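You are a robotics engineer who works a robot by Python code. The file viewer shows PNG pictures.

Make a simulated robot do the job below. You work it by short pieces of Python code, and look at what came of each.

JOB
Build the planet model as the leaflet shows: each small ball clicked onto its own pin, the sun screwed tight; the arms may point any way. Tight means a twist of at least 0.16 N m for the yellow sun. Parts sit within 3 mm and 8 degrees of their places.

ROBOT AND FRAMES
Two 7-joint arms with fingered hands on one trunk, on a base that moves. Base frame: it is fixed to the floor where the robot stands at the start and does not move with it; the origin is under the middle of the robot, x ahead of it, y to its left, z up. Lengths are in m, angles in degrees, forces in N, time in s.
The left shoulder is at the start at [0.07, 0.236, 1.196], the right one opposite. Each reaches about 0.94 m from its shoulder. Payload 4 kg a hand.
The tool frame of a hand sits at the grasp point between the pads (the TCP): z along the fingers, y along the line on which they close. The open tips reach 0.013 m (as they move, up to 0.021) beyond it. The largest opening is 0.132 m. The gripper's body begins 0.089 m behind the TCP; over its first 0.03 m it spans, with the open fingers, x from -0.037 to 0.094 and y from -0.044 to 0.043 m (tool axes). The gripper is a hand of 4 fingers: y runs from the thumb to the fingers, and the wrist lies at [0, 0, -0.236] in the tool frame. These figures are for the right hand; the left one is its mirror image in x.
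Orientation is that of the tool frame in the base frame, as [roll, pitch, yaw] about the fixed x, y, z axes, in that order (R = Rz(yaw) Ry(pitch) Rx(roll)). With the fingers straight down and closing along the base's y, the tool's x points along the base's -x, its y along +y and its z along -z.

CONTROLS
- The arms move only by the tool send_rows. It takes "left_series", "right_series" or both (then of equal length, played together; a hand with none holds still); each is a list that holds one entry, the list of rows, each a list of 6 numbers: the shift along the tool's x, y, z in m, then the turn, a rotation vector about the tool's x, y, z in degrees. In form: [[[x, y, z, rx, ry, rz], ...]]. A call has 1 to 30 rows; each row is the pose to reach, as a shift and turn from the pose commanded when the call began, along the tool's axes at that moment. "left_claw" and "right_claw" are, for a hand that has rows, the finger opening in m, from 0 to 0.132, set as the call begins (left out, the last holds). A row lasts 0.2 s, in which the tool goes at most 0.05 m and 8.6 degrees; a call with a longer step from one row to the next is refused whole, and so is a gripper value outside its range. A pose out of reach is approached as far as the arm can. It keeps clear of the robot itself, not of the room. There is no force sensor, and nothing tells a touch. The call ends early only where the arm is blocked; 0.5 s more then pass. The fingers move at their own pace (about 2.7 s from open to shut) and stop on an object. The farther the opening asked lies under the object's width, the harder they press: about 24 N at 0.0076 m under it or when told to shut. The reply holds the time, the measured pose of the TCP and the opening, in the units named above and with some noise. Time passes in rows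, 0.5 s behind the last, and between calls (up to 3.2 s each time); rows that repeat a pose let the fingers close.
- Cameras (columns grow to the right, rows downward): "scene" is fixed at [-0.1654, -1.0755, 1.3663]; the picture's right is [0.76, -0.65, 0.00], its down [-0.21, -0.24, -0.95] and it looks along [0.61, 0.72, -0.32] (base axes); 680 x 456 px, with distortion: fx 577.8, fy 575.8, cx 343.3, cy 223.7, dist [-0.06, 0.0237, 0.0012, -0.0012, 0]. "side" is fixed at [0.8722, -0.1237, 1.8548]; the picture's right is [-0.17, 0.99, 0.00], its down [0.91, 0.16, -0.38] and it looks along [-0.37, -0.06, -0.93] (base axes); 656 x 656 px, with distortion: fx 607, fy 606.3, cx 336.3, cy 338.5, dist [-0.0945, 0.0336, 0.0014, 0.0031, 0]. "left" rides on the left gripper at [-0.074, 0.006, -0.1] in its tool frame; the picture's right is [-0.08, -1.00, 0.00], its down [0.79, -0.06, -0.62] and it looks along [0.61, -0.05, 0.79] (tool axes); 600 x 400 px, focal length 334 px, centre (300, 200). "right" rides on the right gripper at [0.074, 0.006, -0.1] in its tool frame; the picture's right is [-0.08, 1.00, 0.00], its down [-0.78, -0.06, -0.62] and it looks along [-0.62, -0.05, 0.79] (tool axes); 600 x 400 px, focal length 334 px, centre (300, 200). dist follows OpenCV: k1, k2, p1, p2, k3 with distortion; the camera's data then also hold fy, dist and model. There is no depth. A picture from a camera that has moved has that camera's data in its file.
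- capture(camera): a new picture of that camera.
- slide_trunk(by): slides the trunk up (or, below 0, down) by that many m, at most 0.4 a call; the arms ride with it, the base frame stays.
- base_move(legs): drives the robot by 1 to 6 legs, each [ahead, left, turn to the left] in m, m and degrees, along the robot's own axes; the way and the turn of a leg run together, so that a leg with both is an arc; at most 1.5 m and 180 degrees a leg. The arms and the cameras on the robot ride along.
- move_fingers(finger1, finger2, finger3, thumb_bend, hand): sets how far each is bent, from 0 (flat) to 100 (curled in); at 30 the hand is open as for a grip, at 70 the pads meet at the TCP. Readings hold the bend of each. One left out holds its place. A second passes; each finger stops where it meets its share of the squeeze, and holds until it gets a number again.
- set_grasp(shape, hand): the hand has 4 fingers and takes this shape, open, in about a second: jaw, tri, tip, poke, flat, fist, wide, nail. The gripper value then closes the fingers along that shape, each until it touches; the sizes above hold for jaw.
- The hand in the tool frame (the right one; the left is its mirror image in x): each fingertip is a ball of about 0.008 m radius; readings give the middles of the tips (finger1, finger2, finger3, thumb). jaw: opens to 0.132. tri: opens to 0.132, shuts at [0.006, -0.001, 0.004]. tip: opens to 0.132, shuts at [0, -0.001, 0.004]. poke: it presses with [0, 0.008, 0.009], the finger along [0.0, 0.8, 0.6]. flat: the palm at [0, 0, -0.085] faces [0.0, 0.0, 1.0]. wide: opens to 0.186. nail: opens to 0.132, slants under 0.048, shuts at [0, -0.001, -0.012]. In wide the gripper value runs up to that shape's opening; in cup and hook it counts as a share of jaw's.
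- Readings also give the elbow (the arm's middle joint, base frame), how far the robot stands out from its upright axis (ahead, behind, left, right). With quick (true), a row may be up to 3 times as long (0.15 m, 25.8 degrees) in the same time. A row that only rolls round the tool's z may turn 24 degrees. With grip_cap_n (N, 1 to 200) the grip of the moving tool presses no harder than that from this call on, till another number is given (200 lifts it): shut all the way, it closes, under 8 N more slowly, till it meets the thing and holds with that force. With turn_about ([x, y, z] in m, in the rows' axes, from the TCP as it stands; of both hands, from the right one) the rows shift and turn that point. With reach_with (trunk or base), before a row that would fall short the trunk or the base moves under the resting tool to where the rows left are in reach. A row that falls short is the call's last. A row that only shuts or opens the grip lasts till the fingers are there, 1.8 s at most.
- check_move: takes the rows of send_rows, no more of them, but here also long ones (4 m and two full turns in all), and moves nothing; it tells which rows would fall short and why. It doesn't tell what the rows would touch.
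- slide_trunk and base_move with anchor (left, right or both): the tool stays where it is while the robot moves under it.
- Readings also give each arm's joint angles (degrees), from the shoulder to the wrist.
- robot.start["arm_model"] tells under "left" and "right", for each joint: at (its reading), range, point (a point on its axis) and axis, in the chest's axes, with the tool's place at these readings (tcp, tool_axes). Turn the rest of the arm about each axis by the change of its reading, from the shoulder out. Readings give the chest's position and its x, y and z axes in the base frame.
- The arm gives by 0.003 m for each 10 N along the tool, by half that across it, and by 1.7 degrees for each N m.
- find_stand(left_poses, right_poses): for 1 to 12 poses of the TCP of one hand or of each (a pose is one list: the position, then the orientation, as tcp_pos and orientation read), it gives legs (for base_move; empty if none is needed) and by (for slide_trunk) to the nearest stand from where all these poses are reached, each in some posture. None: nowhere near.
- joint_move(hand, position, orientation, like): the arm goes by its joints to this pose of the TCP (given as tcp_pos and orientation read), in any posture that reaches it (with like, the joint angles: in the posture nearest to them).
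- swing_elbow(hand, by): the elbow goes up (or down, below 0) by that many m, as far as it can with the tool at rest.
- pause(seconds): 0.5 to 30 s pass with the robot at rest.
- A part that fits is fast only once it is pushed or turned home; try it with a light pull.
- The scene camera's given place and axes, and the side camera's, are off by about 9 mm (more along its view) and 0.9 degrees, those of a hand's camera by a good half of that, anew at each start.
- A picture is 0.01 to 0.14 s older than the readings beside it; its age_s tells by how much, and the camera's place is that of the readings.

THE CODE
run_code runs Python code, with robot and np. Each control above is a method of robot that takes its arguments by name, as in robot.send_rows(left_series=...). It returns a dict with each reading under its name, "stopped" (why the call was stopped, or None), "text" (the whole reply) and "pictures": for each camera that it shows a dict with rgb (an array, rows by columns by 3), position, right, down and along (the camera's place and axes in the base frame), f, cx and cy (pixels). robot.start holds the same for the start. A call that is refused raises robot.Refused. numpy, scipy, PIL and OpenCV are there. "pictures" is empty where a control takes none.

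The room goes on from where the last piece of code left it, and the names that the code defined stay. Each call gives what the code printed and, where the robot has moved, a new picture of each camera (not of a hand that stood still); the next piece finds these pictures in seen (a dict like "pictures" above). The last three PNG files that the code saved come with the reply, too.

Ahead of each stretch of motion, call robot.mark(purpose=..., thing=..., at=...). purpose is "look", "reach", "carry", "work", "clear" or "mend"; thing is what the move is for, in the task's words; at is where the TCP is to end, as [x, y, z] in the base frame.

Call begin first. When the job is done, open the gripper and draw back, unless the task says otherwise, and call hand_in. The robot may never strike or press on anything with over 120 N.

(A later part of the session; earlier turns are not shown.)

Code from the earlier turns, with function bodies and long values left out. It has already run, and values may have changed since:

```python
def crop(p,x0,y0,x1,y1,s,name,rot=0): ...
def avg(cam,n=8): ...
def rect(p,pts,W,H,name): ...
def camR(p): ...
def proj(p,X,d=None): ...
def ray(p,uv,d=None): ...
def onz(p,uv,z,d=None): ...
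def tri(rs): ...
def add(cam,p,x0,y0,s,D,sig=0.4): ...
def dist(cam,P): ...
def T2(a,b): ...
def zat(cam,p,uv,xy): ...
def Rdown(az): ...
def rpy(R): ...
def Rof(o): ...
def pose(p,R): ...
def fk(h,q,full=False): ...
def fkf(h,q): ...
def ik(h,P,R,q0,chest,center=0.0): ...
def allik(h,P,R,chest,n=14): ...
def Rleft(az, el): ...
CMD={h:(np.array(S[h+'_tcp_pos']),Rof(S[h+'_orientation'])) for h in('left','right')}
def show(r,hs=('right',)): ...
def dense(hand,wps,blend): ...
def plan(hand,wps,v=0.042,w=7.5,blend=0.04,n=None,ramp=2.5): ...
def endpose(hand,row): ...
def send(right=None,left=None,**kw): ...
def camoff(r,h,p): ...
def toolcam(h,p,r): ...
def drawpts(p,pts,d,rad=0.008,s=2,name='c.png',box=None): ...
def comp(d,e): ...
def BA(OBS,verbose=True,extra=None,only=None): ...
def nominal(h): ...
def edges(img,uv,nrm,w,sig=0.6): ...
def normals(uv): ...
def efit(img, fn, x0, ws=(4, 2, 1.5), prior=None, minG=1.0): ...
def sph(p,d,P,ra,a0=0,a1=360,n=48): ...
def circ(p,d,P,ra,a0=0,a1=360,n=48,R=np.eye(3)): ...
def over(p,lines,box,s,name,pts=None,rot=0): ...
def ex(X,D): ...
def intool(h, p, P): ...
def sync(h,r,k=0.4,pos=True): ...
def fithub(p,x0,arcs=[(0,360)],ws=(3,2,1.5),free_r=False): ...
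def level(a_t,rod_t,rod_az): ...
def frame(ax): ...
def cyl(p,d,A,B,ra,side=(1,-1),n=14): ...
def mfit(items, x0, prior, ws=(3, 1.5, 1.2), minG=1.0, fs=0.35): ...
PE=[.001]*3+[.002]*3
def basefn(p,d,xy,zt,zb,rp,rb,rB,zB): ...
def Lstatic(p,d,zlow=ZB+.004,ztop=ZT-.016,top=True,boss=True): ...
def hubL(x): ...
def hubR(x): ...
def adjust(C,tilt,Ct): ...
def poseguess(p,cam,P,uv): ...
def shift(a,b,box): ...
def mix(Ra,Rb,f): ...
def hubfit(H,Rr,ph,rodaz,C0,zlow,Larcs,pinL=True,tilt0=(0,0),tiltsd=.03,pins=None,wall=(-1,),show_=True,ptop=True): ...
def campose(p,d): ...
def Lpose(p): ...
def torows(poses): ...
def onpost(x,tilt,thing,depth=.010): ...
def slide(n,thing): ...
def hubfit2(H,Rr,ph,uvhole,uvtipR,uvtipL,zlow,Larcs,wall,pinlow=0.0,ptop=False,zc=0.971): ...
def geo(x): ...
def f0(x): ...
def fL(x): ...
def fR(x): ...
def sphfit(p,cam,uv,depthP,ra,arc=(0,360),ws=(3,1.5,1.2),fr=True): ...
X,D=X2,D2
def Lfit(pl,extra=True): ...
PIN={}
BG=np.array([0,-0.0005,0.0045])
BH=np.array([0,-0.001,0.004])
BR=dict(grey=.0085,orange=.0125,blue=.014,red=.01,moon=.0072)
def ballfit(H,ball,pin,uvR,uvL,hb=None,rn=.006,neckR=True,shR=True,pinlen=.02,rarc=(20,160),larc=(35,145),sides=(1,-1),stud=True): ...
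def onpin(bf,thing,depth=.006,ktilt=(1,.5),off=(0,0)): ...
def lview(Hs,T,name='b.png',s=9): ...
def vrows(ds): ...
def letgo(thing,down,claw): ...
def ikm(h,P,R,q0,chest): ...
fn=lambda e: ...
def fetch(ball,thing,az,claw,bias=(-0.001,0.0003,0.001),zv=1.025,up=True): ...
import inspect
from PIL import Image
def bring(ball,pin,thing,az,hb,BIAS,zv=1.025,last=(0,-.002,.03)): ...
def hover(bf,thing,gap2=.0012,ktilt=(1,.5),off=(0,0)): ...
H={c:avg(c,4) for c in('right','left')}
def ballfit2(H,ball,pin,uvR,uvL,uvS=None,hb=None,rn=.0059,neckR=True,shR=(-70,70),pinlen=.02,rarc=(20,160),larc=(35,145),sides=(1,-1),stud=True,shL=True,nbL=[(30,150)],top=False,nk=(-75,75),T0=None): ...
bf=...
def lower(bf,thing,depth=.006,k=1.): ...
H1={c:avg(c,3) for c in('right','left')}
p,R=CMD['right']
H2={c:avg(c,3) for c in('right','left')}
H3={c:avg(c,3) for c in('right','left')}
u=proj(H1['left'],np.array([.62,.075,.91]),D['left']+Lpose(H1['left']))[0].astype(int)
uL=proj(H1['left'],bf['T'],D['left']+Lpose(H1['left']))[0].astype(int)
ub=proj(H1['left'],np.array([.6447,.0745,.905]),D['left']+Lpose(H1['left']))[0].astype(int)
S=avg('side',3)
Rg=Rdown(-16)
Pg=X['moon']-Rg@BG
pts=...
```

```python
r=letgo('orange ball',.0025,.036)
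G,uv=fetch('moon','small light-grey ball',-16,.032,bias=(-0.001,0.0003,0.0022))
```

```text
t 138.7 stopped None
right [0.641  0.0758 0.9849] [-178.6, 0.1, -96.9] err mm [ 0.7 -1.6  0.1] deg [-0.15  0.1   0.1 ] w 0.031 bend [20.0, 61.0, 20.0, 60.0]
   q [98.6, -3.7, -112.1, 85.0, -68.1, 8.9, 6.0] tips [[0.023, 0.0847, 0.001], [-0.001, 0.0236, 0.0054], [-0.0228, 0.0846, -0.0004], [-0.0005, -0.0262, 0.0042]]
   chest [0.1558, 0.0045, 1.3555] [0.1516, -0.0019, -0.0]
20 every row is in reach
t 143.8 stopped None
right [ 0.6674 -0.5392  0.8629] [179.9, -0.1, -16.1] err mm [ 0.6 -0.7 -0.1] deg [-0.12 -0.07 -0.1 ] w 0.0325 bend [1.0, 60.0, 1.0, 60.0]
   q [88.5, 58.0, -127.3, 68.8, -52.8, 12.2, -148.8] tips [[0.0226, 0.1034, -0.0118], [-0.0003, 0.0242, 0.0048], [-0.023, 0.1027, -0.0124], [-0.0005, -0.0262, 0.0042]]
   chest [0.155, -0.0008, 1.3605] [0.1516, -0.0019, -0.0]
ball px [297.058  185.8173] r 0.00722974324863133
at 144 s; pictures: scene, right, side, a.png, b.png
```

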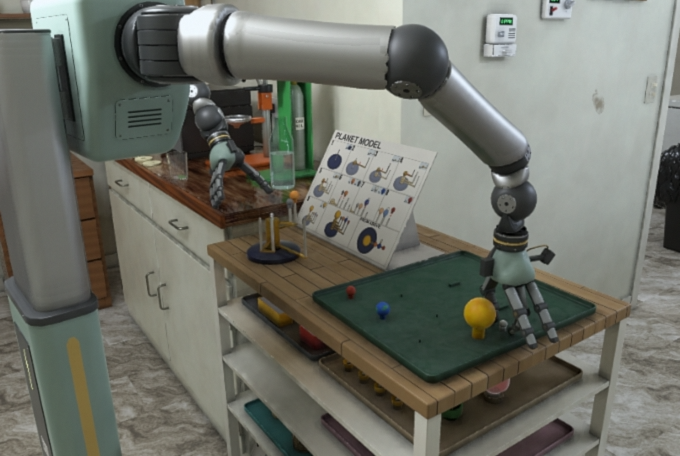

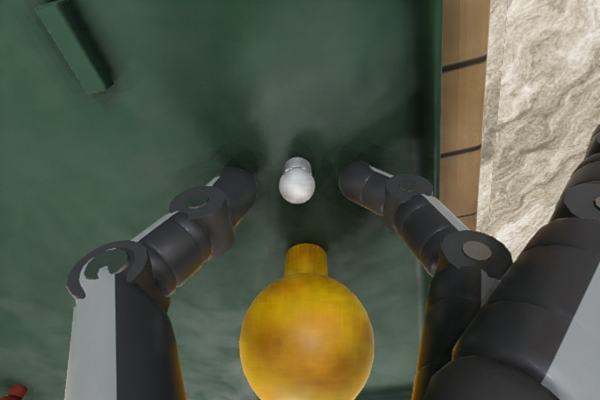

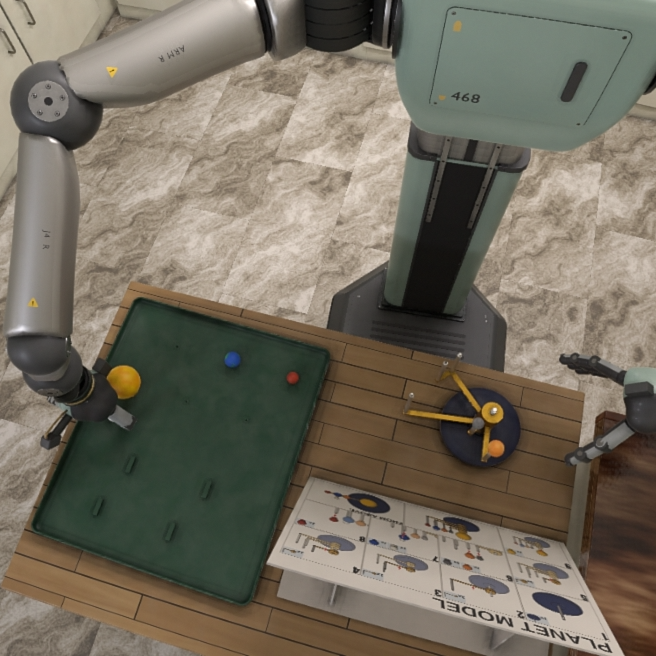

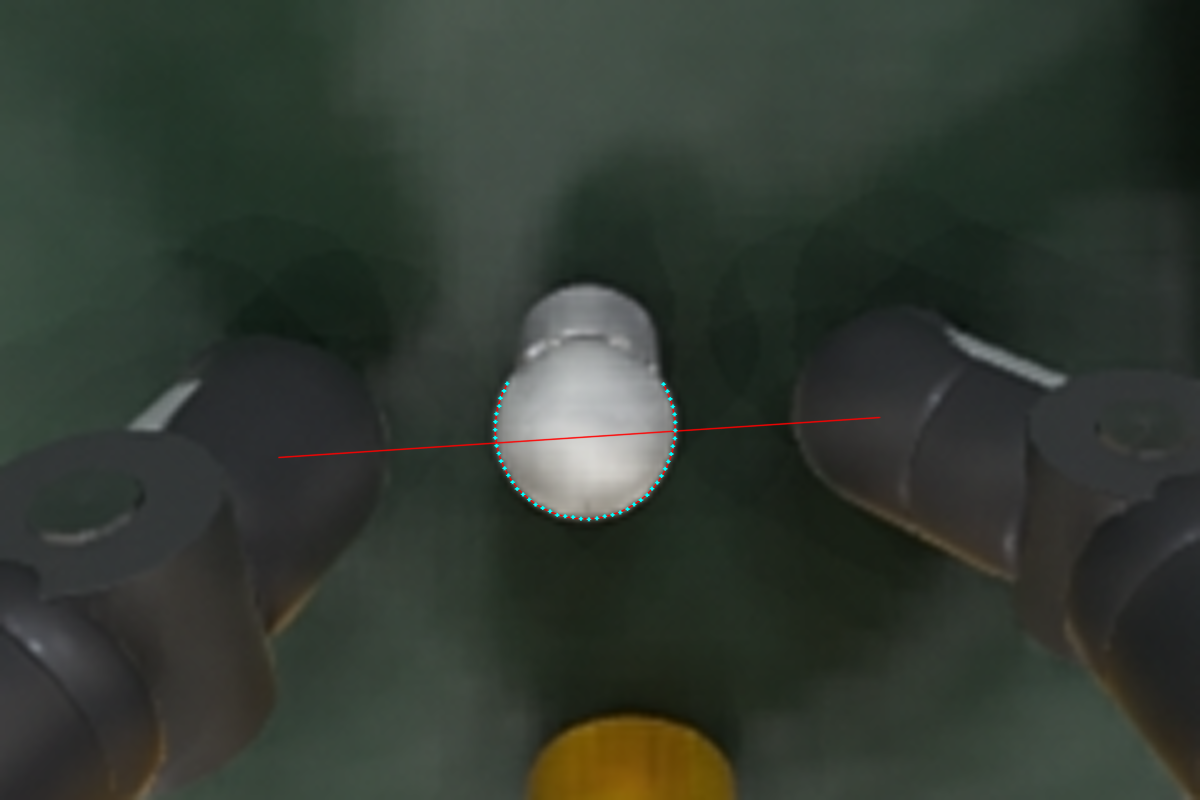

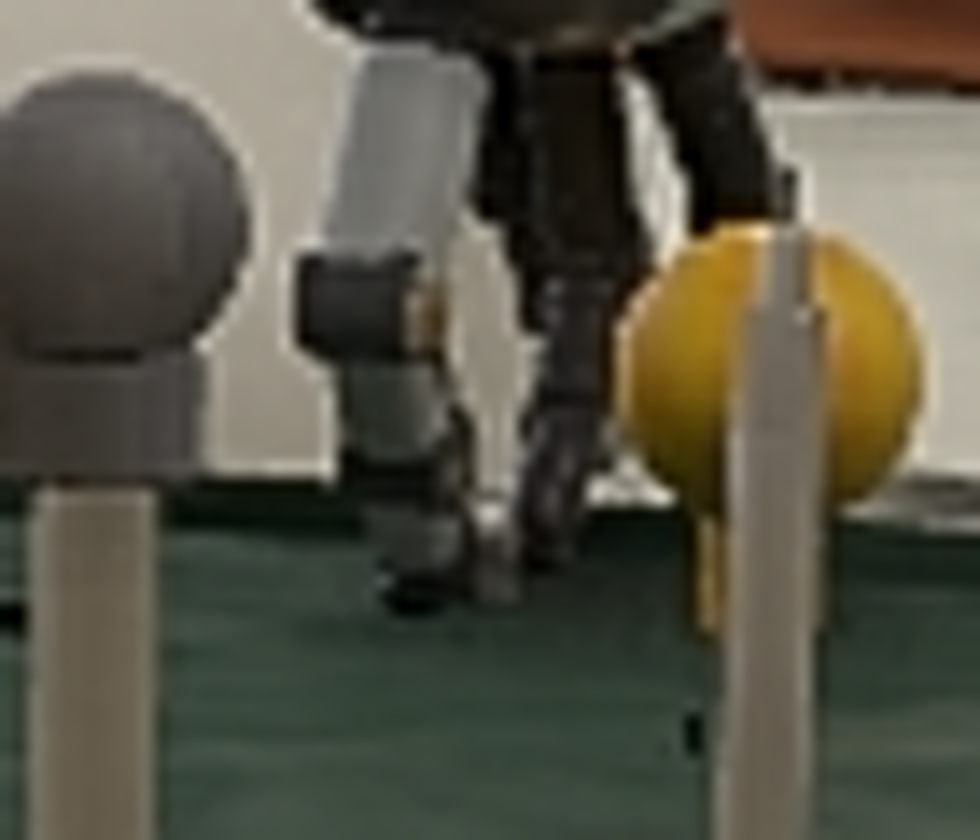

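```python
p,R=CMD['right']
robot.mark(purpose='reach',thing='small light-grey ball',at=(p-[0,0,.0008]).tolist())
r=send([[0,0,.0008,0,0,0]],right_claw=.021)
r=send([[0.]*6]*5,right_claw=0.0,grip_cap_n=10)
G={c:avg(c,3) for c in('right','left')}
uv,ra,L,e=sphfit(G['right'],'right',(297,187),X['moon'],BR['moon'],(30,150),ws=(4,2,1.5,1.2)); print('ball px',uv,'r',ra)
over(G['right'],L+[np.array([[235.7,191.5],[356,183.5]])],(180,100,420,260),5,'a.png',e)
```

```text
t 144.9 stopped None
right [ 0.6673 -0.5391  0.8627] [179.9, 0.0, -16.1] err mm [ 0.5 -0.6  0.5] deg [-0.1   0.03 -0.1 ] w 0.0201 bend [0.0, 65.0, 4.0, 63.0]
   q [88.5, 58.0, -127.3, 68.7, -52.8, 12.2, -148.8] tips [[0.0226, 0.1034, -0.0118], [0.0, 0.0169, 0.0051], [-0.0232, 0.0984, -0.0098], [-0.0003, -0.0189, 0.0034]]
   chest [0.1551, -0.0008, 1.3605] [0.1516, -0.0019, -0.0]
t 147.0 stopped None
right [ 0.6676 -0.5401  0.8617] [179.9, 0.0, -16.1] err mm [ 0.8 -1.6 -0.5] deg [-0.1   0.03 -0.1 ] w 0.011 bend [17.0, 68.0, 19.0, 66.0]
   q [88.4, 58.0, -127.3, 68.6, -52.7, 12.2, -148.8] tips [[0.0233, 0.0859, 0.0014], [0.0002, 0.0114, 0.0058], [-0.0238, 0.0852, -0.0003], [0.0, -0.0151, 0.0031]]
   chest [0.1551, -0.0008, 1.3605] [0.1516, -0.0019, -0.0]
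ball px [296.2473 188.2505] r 0.007145769372006108
at 147 s; pictures: scene, right, side, a.png
```

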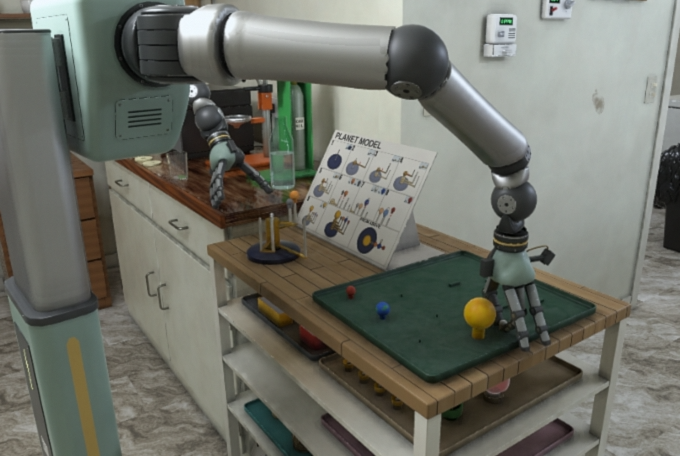

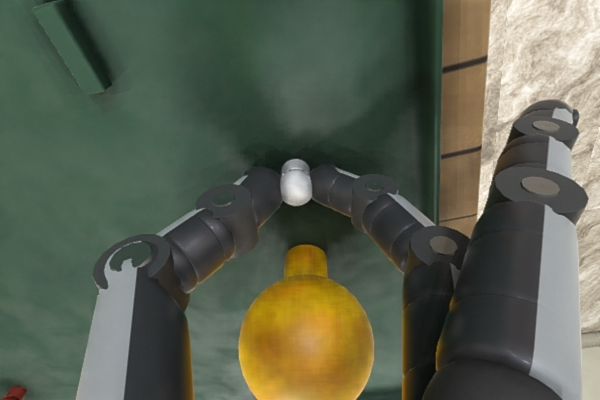

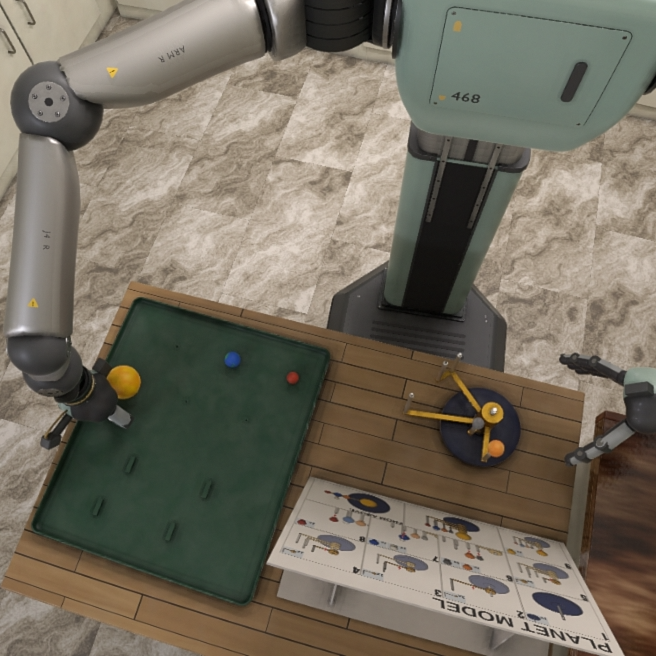

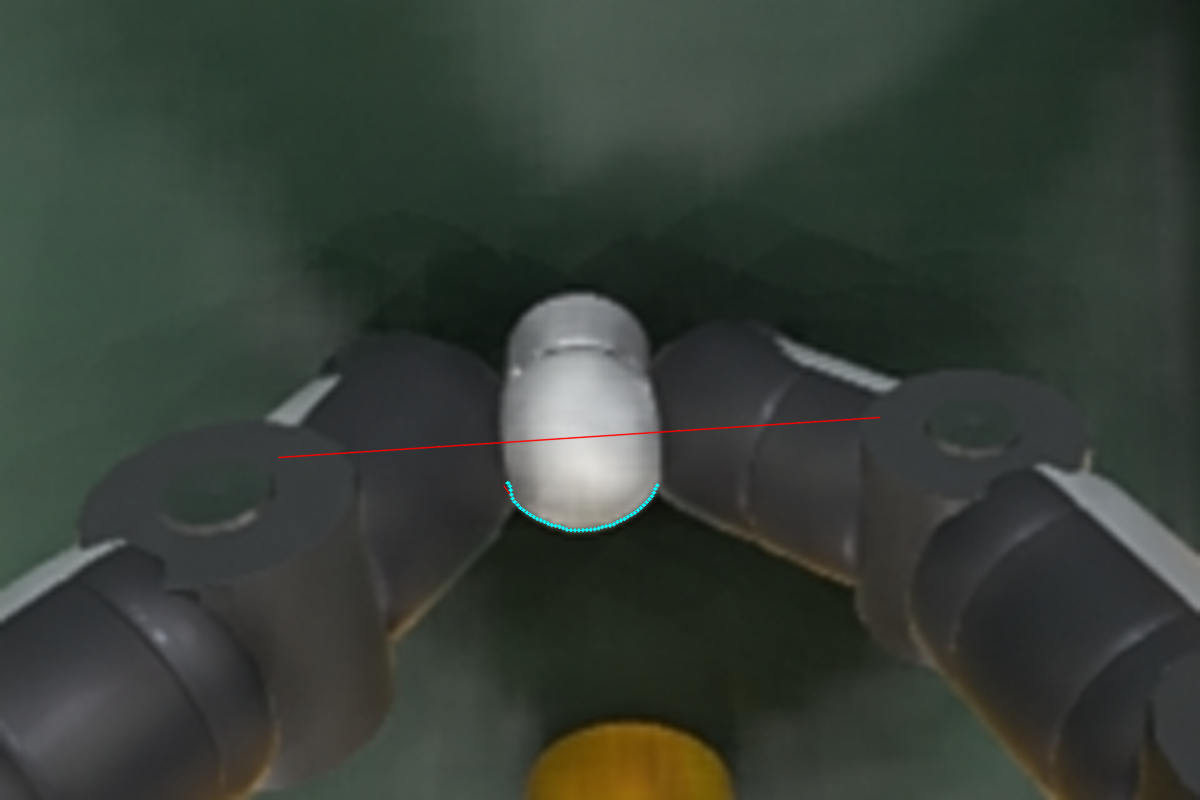

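```python
Lp=G['left']; dL=D['left']+Lpose(Lp); S=avg('side',4)
L=[]
for k in ('earth','moon','mars'):
    T=PIN[k]; L+=cyl(Lp,dL,T-[0,0,.006],T-[0,0,.04],.0035,n=4)+cyl(Lp,dL,T,T-[0,0,.006],.002,n=2)
u=proj(Lp,PIN['moon'],dL)[0].astype(int); print(u)
over(Lp,L,(u[0]-45,u[1]-50,u[0]+85,u[1]+20),10,'a.png',rot=2)
over(S,[],(395,340,525,480),7,'b.png',np.array([proj(S,PIN[k],D['side'])[0] for k in PIN]))
def bring(ball,pin,thing,az,hb,BIAS,zv=1.025,last=(0,-.002,.036),up=.04,gap=.007,z1=1.0):
    p0,R0=CMD['right']; Rp=Rdown(az)
    Ph=PIN[pin]+[0,0,gap+hb]-Rp@BH+BIAS
    m1=np.r_[(p0+(Ph-p0)*.25)[:2],z1]; m2=np.r_[(p0+(Ph-p0)*.65)[:2],zv+.005]
    wps=[(p0+[0,0,up],R0),(m1,mix(R0,Rp,.3)),(m2,mix(R0,Rp,.8)),(Ph+last,Rp),(Ph,Rp)]
    rows=plan('right',wps,v=.04,blend=[.025,.08,.06,.025],ramp=3.5)
    t=robot.check_move(right_series=[rows])['text']; print(len(rows),t.split('\n')[0]); assert t.startswith('every')
    print(np.round([p0+R0@np.array(q[:3]) for q in rows],3))
    return rows,Ph
rows,Ph=bring('moon','moon','small light-grey ball',-75,.0134,np.array([-.003,.0015,.0005]),up=.09,last=(0,-.002,.04))
```

```text
[246 232]
21 every row is in reach
[[ 0.667 -0.538  0.868]
 [ 0.667 -0.538  0.884]
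 [ 0.667 -0.538  0.912]
 [ 0.665 -0.532  0.949]
 [ 0.656 -0.499  0.966]
 [ 0.646 -0.464  0.979]
 [ 0.636 -0.429  0.99 ]
 [ 0.626 -0.393  0.999]
 [ 0.616 -0.356  1.006]
 [ 0.605 -0.319  1.012]
 [ 0.595 -0.283  1.017]
 [ 0.584 -0.246  1.022]
 [ 0.574 -0.209  1.027]
 [ 0.564 -0.172  1.03 ]
 [ 0.553 -0.135  1.031]
 [ 0.542 -0.098  1.032]
 [ 0.532 -0.06   1.033]
 [ 0.521 -0.023  1.033]
 [ 0.517 -0.005  1.016]
 [ 0.517 -0.005  1.   ]
 [ 0.517 -0.004  0.994]]
at 147 s; pictures: scene, side, a.png, b.png
```

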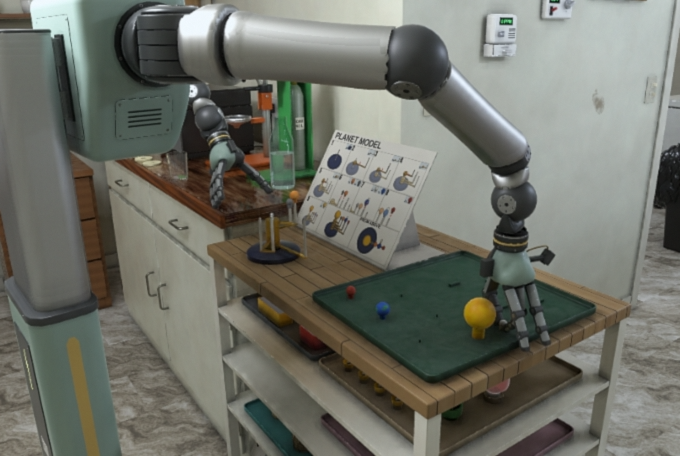

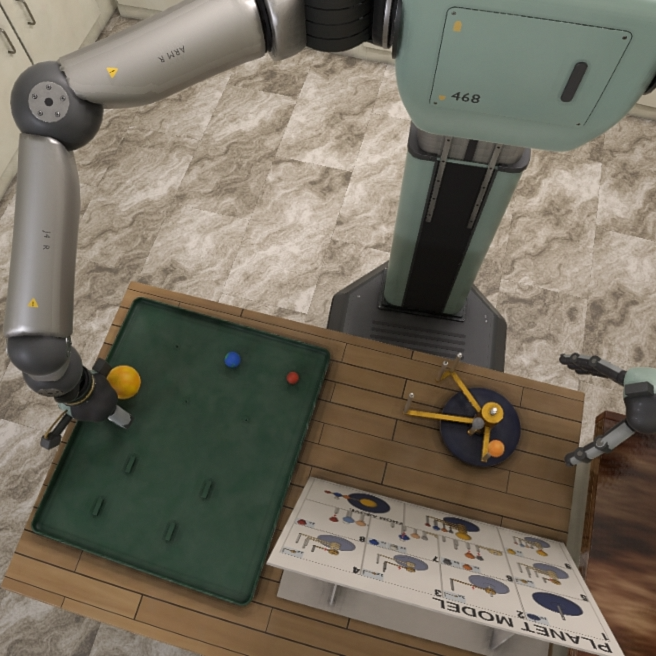

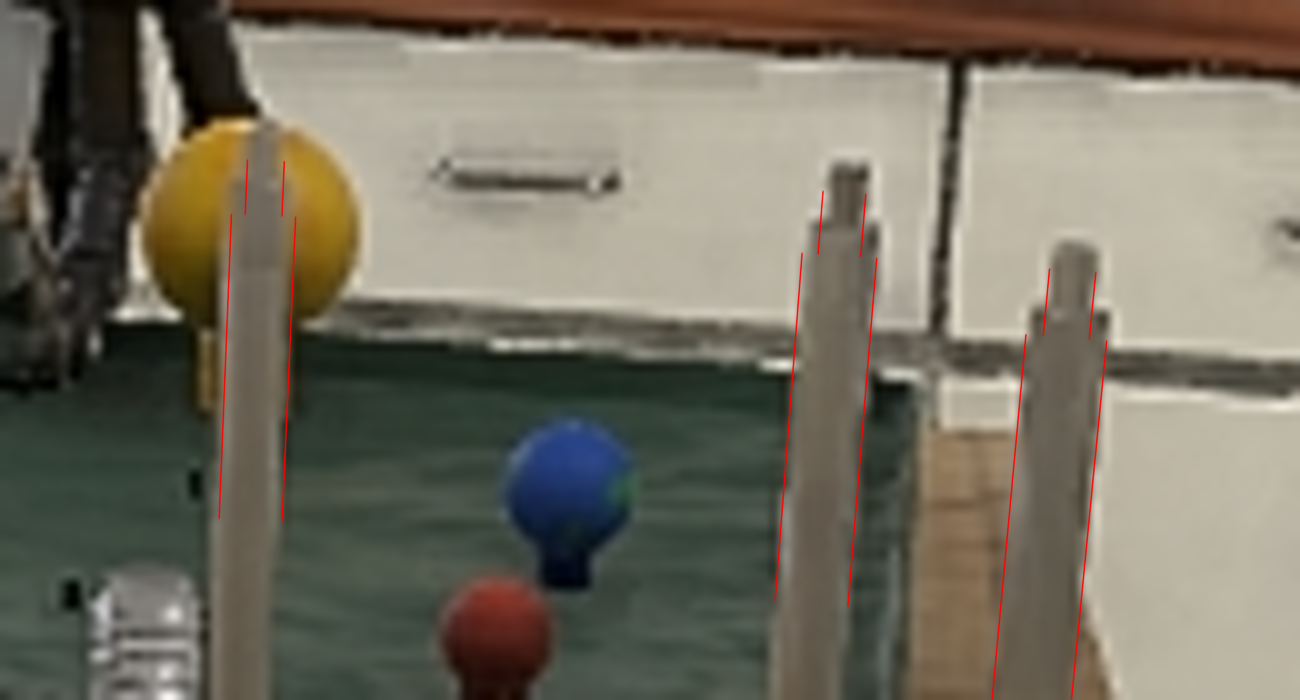

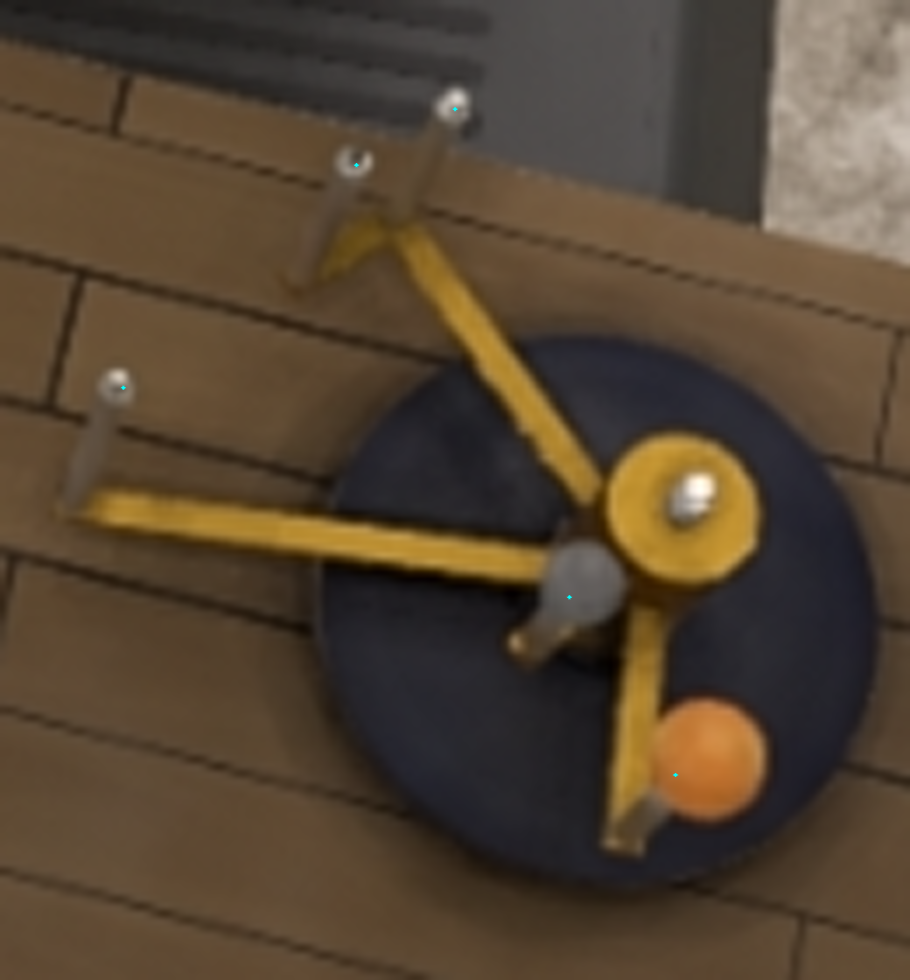

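```python
robot.mark(purpose='carry',thing='small light-grey ball',at=Ph.tolist())
r=send(rows)
H={c:avg(c,4) for c in('right','left')}
def look(H,pin):
    u=proj(H['left'],PIN[pin],D['left']+Lpose(H['left']))[0].astype(int); print('left box',u[0]-40,u[1]-30,u[0]+40,u[1]+60, 'orig u=%d-x/10, v=%d-y/10'%(u[0]+40,u[1]+60))
    crop(H['left'],u[0]-40,u[1]-30,u[0]+40,u[1]+60,10,'b.png',2)
    crop(H['right'],250,110,350,220,8,'a.png')
look(H,'moon')
```

```text
t 152.5 stopped None
right [ 0.518  -0.0056  0.9944] [179.8, -0.1, -75.2] err mm [ 1.5 -1.3  0.1] deg [-0.15  0.17 -0.2 ] w 0.0109 bend [16.0, 69.0, 27.0, 66.0]
   q [102.7, 8.7, -112.6, 119.5, -66.1, 1.0, 3.6] tips [[0.0233, 0.0864, -0.0002], [0.0002, 0.0114, 0.0058], [-0.0224, 0.0763, 0.0042], [0.0, -0.0151, 0.0031]]
   chest [0.1556, 0.0016, 1.3587] [0.1516, -0.0019, -0.0]
left box 206 202 286 292 orig u=286-x/10, v=292-y/10
at 152 s; pictures: scene, right, side, b.png, a.png
```

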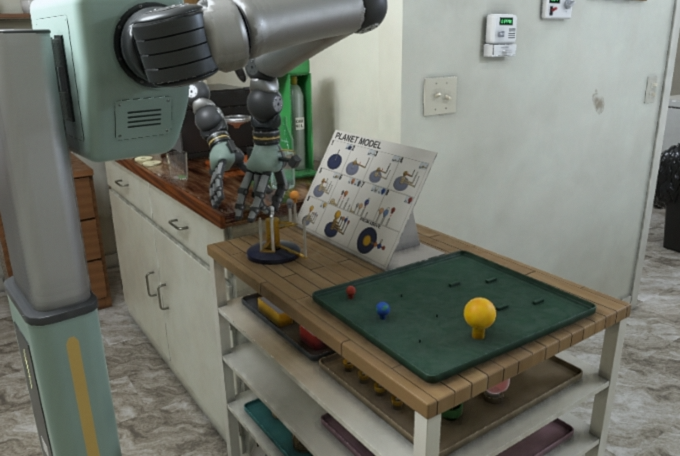

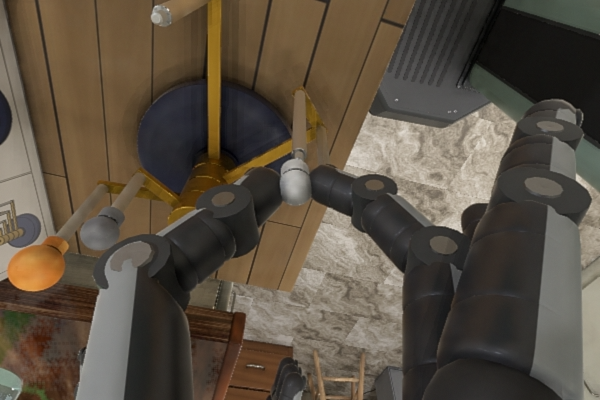

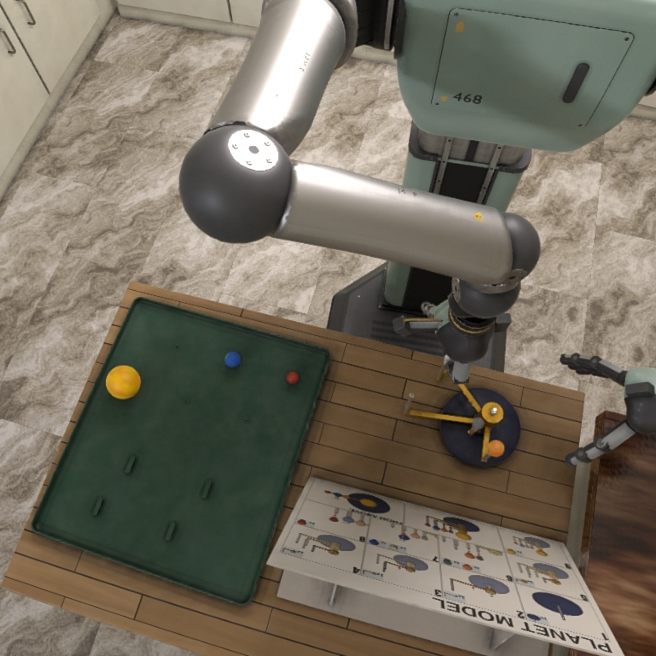

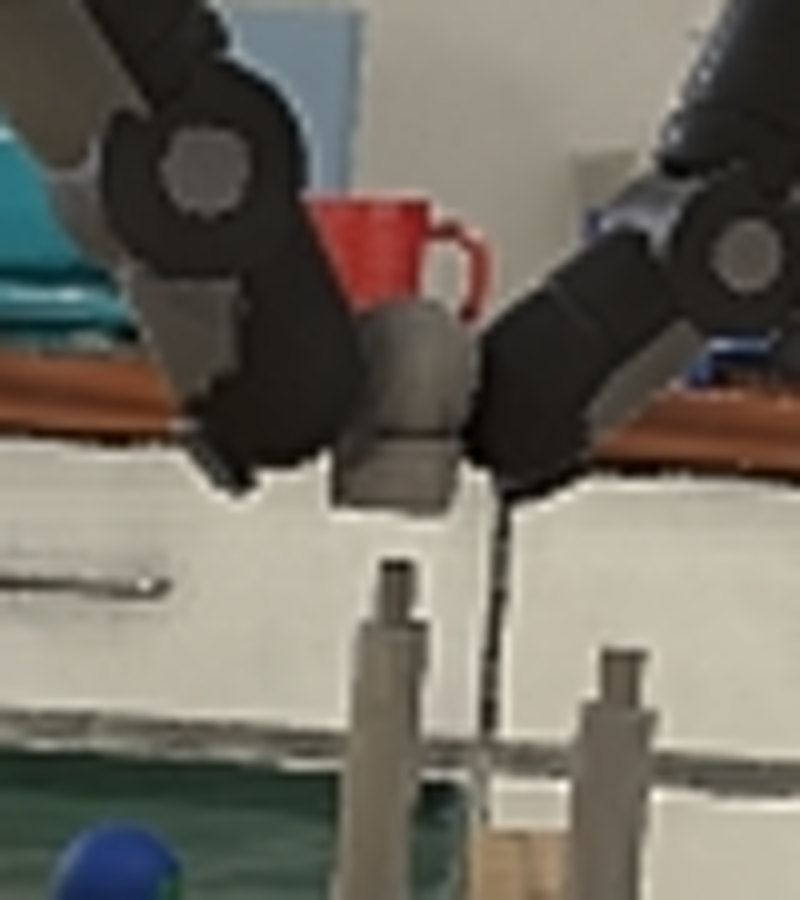

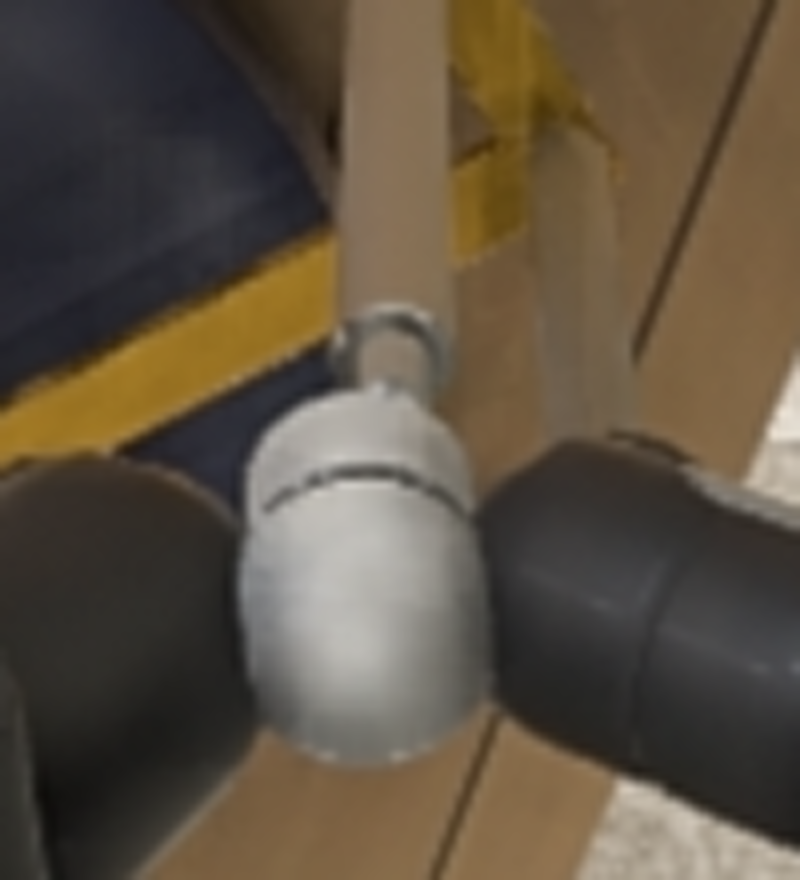

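```python
from scipy.optimize import least_squares as LS
def ballfit3(H,ball,pin,uvR,uvL,uvS,uvT,hb=None,rn=.0059,neckR=True,shR=(-70,70),pinlen=.02,rarc=(20,160),larc=(35,145),sides=(1,-1),stud=True,shL=True,nbL=[(30,150)],top=True,nk=(-75,75),T0=None,nl=.0048,pinR=.02):
    pL,pR=H['left'],H['right']; caz=np.degrees(np.arctan2(CMD['right'][1][1,0],CMD['right'][1][0,0])); rb=BR[ball]; hb=hb or rb+.0062
    dL=D['left']+Lpose(pL); T0=PIN[pin] if T0 is None else T0
    eL=LS(lambda e:np.r_[proj(pL,T0-[0,0,.006],dL+np.r_[e,0,0,0])[0]-uvT,e*10],np.zeros(3)).x; dL=dL+np.r_[eL,0,0,0]
    e0=np.zeros(6); S=T0+[.0035*np.cos(np.radians(caz)),.0035*np.sin(np.radians(caz)),-.006]
    e0[:3]=LS(lambda e:np.r_[proj(pR,S,D['right']+np.r_[e,0,0,0])[0]-uvS,e*10],np.zeros(3)).x
    C0=tri([ray(pR,uvR,D['right']+e0),ray(pL,uvL,dL)])
    def geo(x):
        F=frame([x[9],x[10],1]); return x[6:9],F,F[:,2],x[11:14],np.array([0,0,1.])
    def fL(x):
        C,F,a,T,z=geo(x); rb,hb,rn=x[14:17]
        L=[sph(pL,dL,C,rb,*larc,n=20)]+cyl(pL,dL,C-a*(hb-.0008),C-a*(hb-nl),rn,n=6,side=sides)+[circ(pL,dL,C-a*hb,rn,*q,max(3,int((q[1]-q[0])/10)),F) for q in nbL]+cyl(pL,dL,T-z*.008,T-z*(.008+pinlen),.0035,n=14)
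        if stud: L+=cyl(pL,dL,T-z*.002,T-z*.005,.002,n=4)
        if top: L+=[circ(pL,dL,T,.0014,-130,-50,4)]
        if shL: L+=[circ(pL,dL,T-z*.006,.0035,-42,-28,3),circ(pL,dL,T-z*.006,.0035,-152,-138,3)]
        return L
    def fR(x):
        d=D['right']+x[:6]; C,F,a,T,z=geo(x); rb,hb,rn=x[14:17]
        L=[sph(pR,d,C,rb,*rarc,n=24)]+cyl(pR,d,T-z*.012,T-z*(.012+pinR),.0035,n=10)
        if neckR: L+=[circ(pR,d,C-a*hb,rn,caz+nk[0],caz+nk[1],16,F)]
        if shR: L+=[circ(pR,d,T-z*.006,.0035,caz+shR[0],caz+shR[1],10)]
        return L
    x0=np.r_[e0,C0,0,0,T0,rb,hb,rn]
    pri=np.array(PE+[.002]*3+[.08]*2+[.001,.001,.0007]+[.0002,.0007,.0003])
    x,sd,E=mfit([(pL,fL),(pR,fR)],x0,pri,ws=(2.5,1.5,1.2,1.))
    C,F,a,T,z=geo(x); Bm=C-a*x[15]
    print('ball',C,'pin',T,'socket off mm',np.round((Bm-T)*1000,2),'tilt',np.round(np.degrees(x[9:11]),1),'sd',np.round(np.degrees(sd[9:11]),1),'dims',x[14:17],'eR',np.round(x[:3]*1000,1),'eL',np.round(eL*1000,1))
    uL=proj(pL,T,dL)[0].astype(int); 
    a_=over(pL,fL(x),(uL[0]-35,uL[1]-35,uL[0]+35,uL[1]+55),10,None,E[0],2); b_=over(pR,fR(x),(245,95,355,245),6,None,E[1])
    Image.fromarray(np.hstack([a_,b_])).save('a.png')
    uS=proj(pR,T-z*.006,D['right']+x[:6])[0].astype(int); bx=(uS[0]-20,uS[1]-25,uS[0]+20,uS[1]+20)
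    c1=over(pR,[],bx,16,None); c2=over(pR,fR(x),bx,16,None,E[1]); Image.fromarray(np.hstack([c1,c2])).save('b.png')
    return dict(C=C,a=a,B=Bm,T=T,x=x,dL=dL)
bf=ballfit3(H,'moon','moon',(296.2,188.2),(286-40.5,292-37.2),(298.5,147.6),(286-39.5,292-62.3),hb=.0134,rarc=(40,140),larc=(60,130),nl=.003,shR=(-60,60))
```

```text
ball [ 0.5215 -0.0036  0.9868] pin [ 0.5206 -0.0055  0.9694] socket off mm [1.51 1.19 4.98] tilt [-2.7  3. ] sd [0.9 2.2] dims [0.0071 0.0125 0.006 ] eR [-0.9 -2.5  0.3] eL [ 0.5 -3.   0.3]
at 152 s; pictures: a.png, b.png
```

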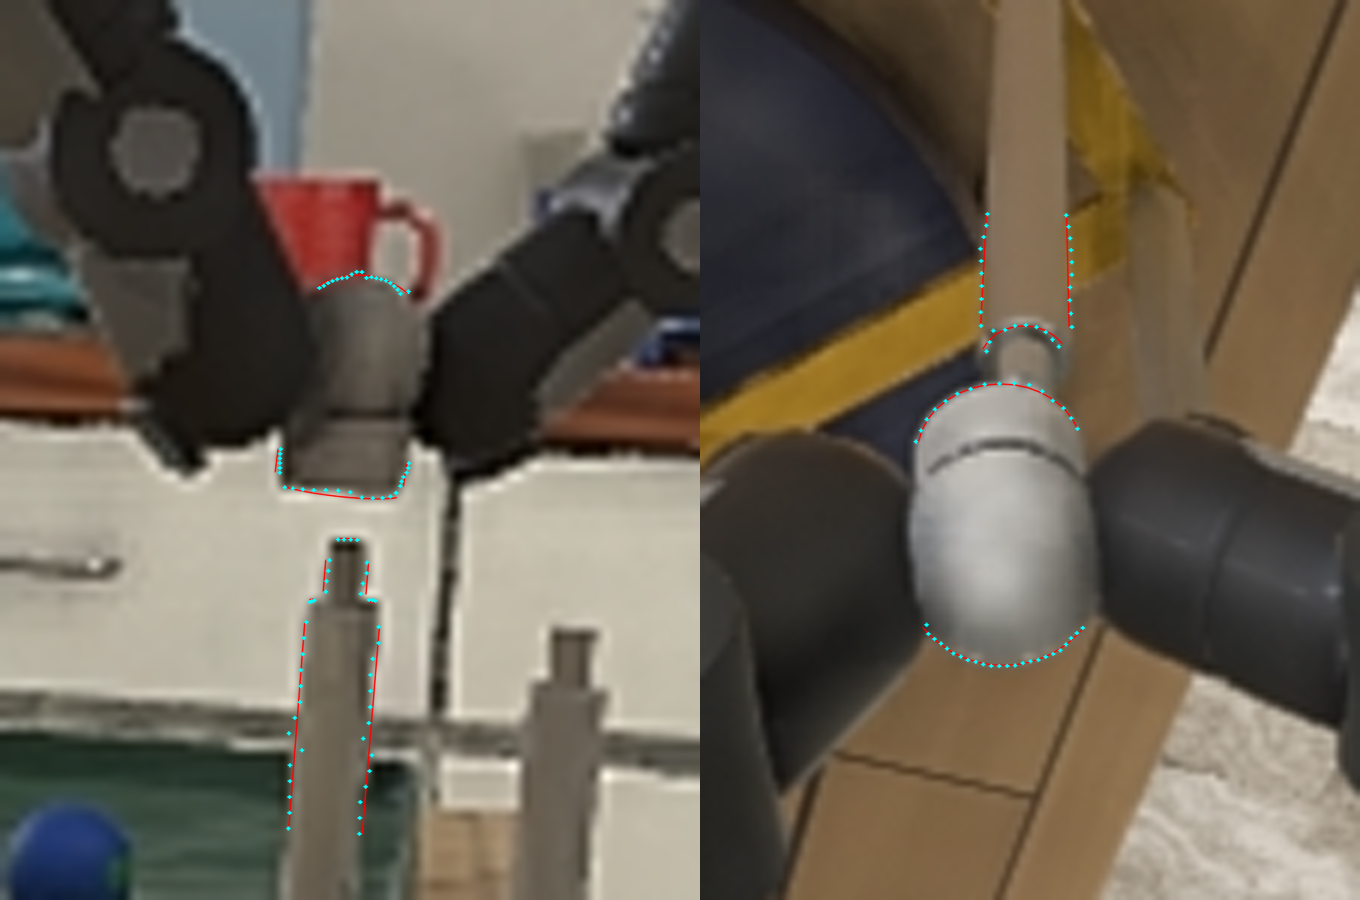

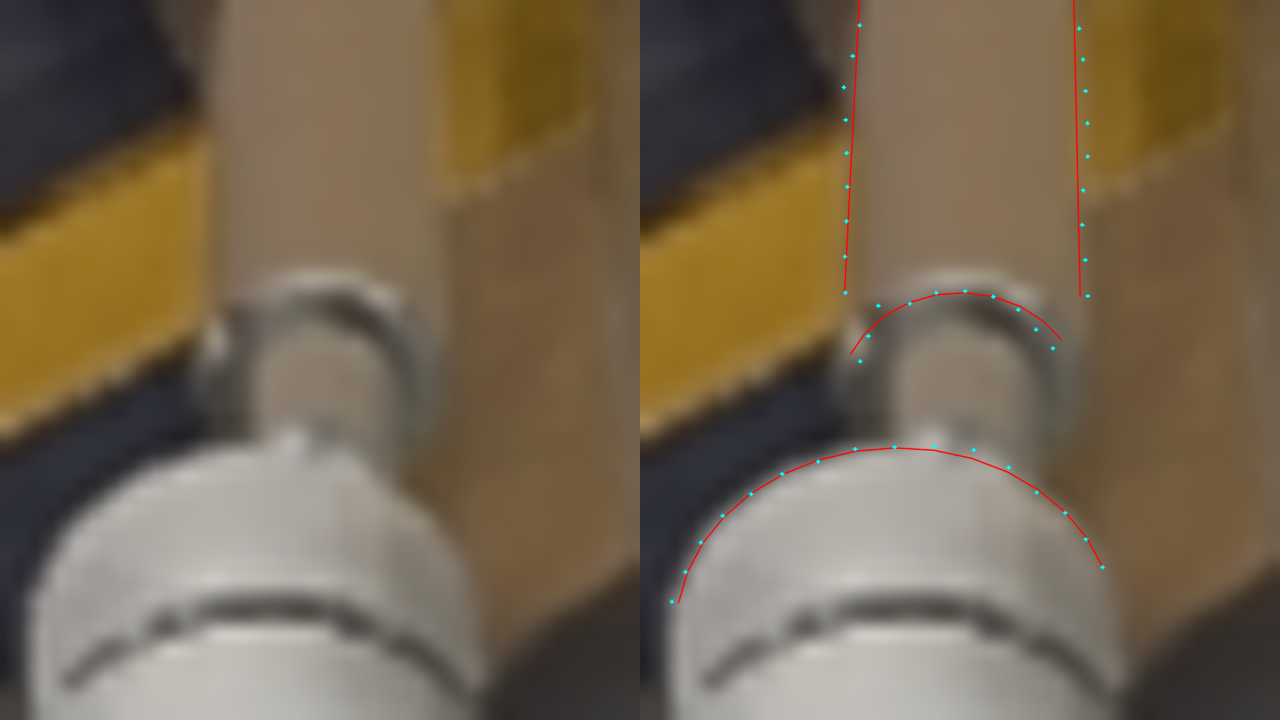

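```python
r=hover(bf,'small light-grey ball',ktilt=(.7,.2),off=(.0002,-.0003),gap2=.0015)
H={c:avg(c,4) for c in('right','left')}
look(H,'moon')
```

```text
t 153.2 stopped None
right [ 0.5184 -0.0061  0.9888] [178.3, 0.9, -75.2] err mm [ 2.5 -0.1 -2.2] deg [-0.16  0.03 -0.18] w 0.0109 bend [16.0, 69.0, 27.0, 66.0]
   q [101.8, 9.9, -112.8, 118.6, -65.3, 2.1, 1.6] tips [[0.0233, 0.0864, -0.0002], [0.0002, 0.0114, 0.0058], [-0.0224, 0.0763, 0.0042], [0.0, -0.0151, 0.0031]]
   chest [0.1558, 0.0016, 1.3587] [0.1516, -0.0019, -0.0]
left box 206 202 286 292 orig u=286-x/10, v=292-y/10
at 153 s; pictures: scene, right, side, b.png, a.png
```

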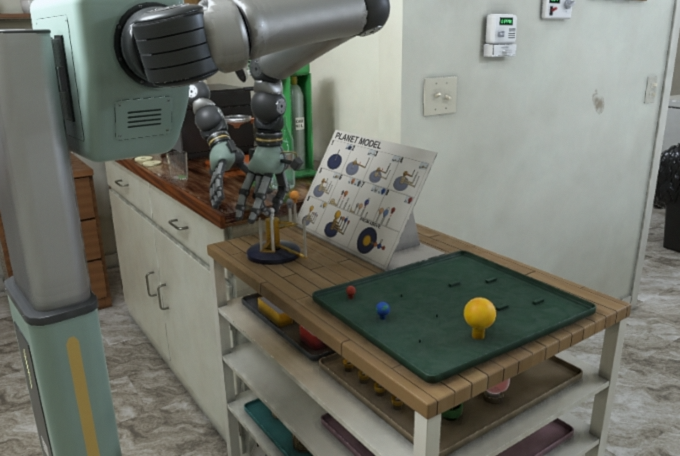

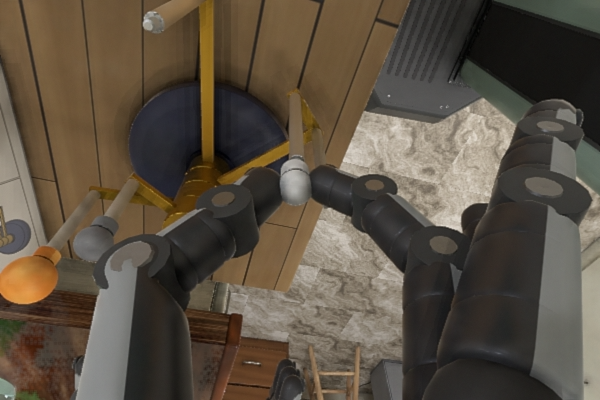

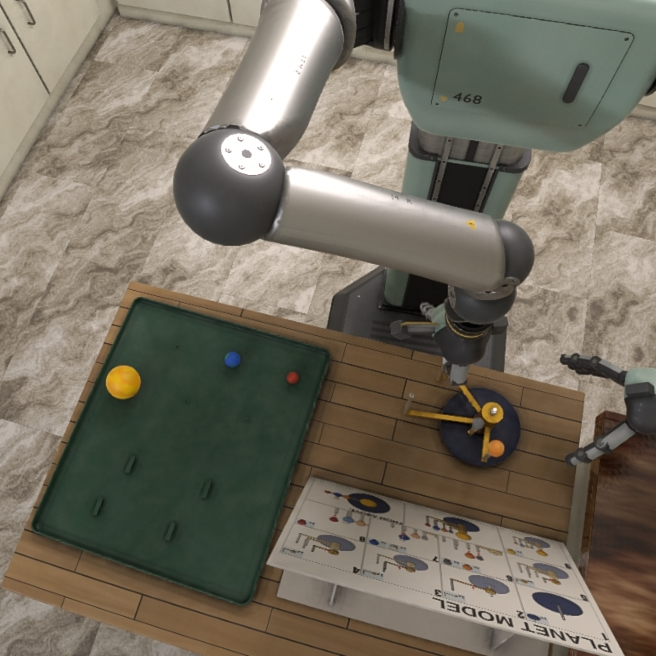

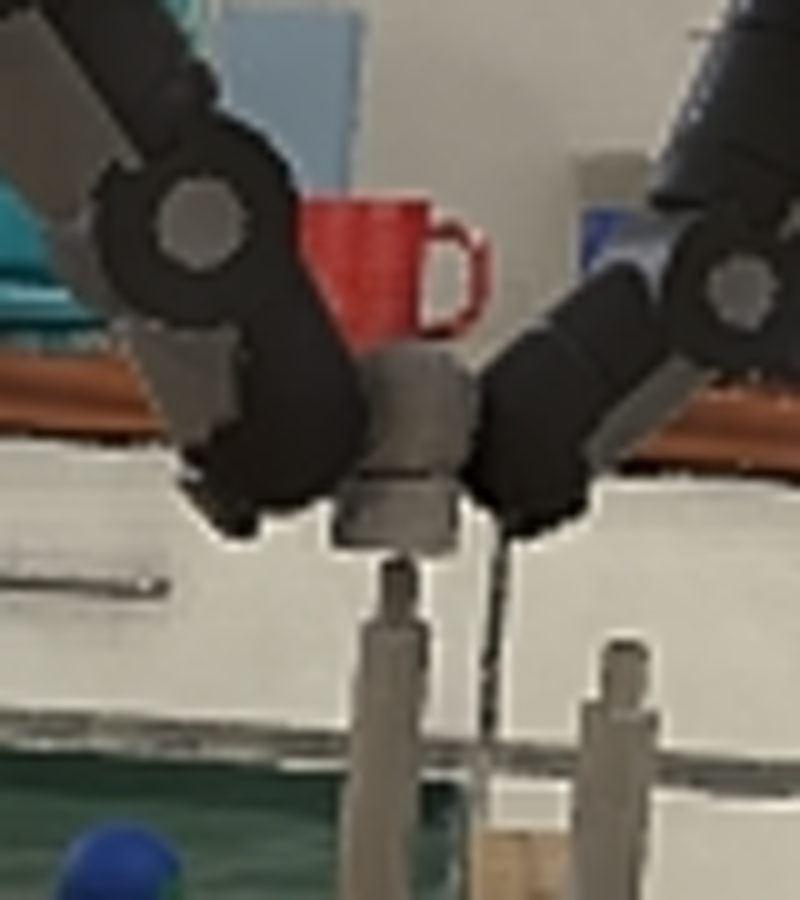

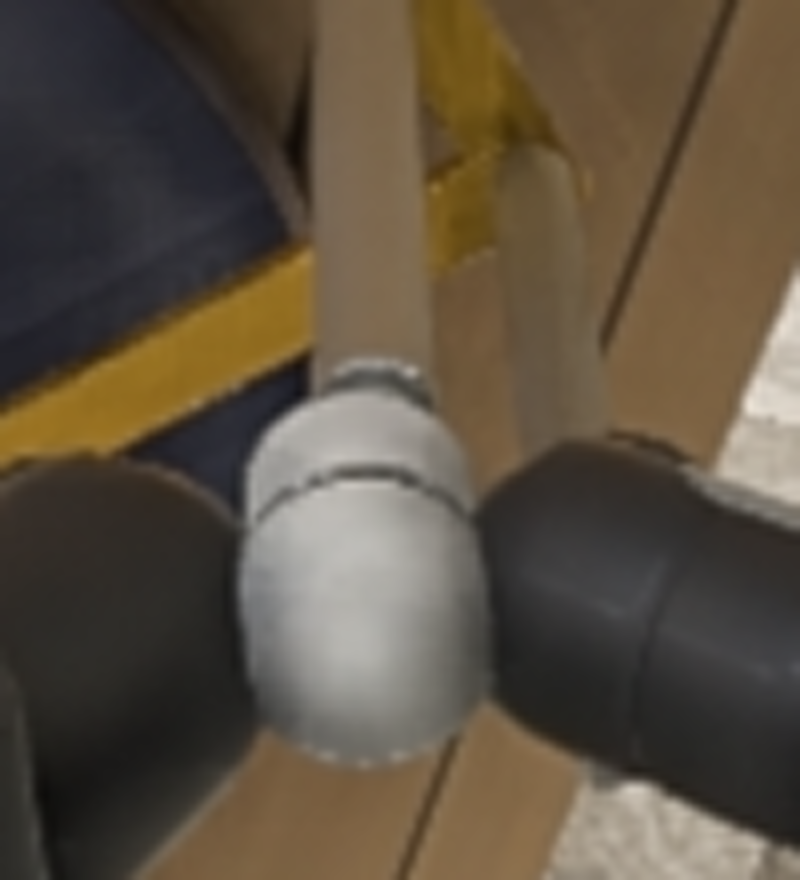

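```python
bf=ballfit3(H,'moon','moon',(296.2,188.2),(286-40.7,292-41.7),(296.7,155.5),(286-39.5,292-62.3),hb=.013,rarc=(40,140),larc=(60,130),nl=.003,shR=(-50,50),top=False,nbL=[(25,60),(120,155)])
```

```text
ball [ 0.5211 -0.0053  0.9828] pin [ 0.5203 -0.0055  0.9694] socket off mm [1.02 0.01 0.85] tilt [-1.3  1.2] sd [0.9 2.1] dims [0.0071 0.0125 0.006 ] eR [-2.  -3.2 -0.1] eL [ 0.5 -3.   0.3]
at 153 s; pictures: a.png, b.png
```

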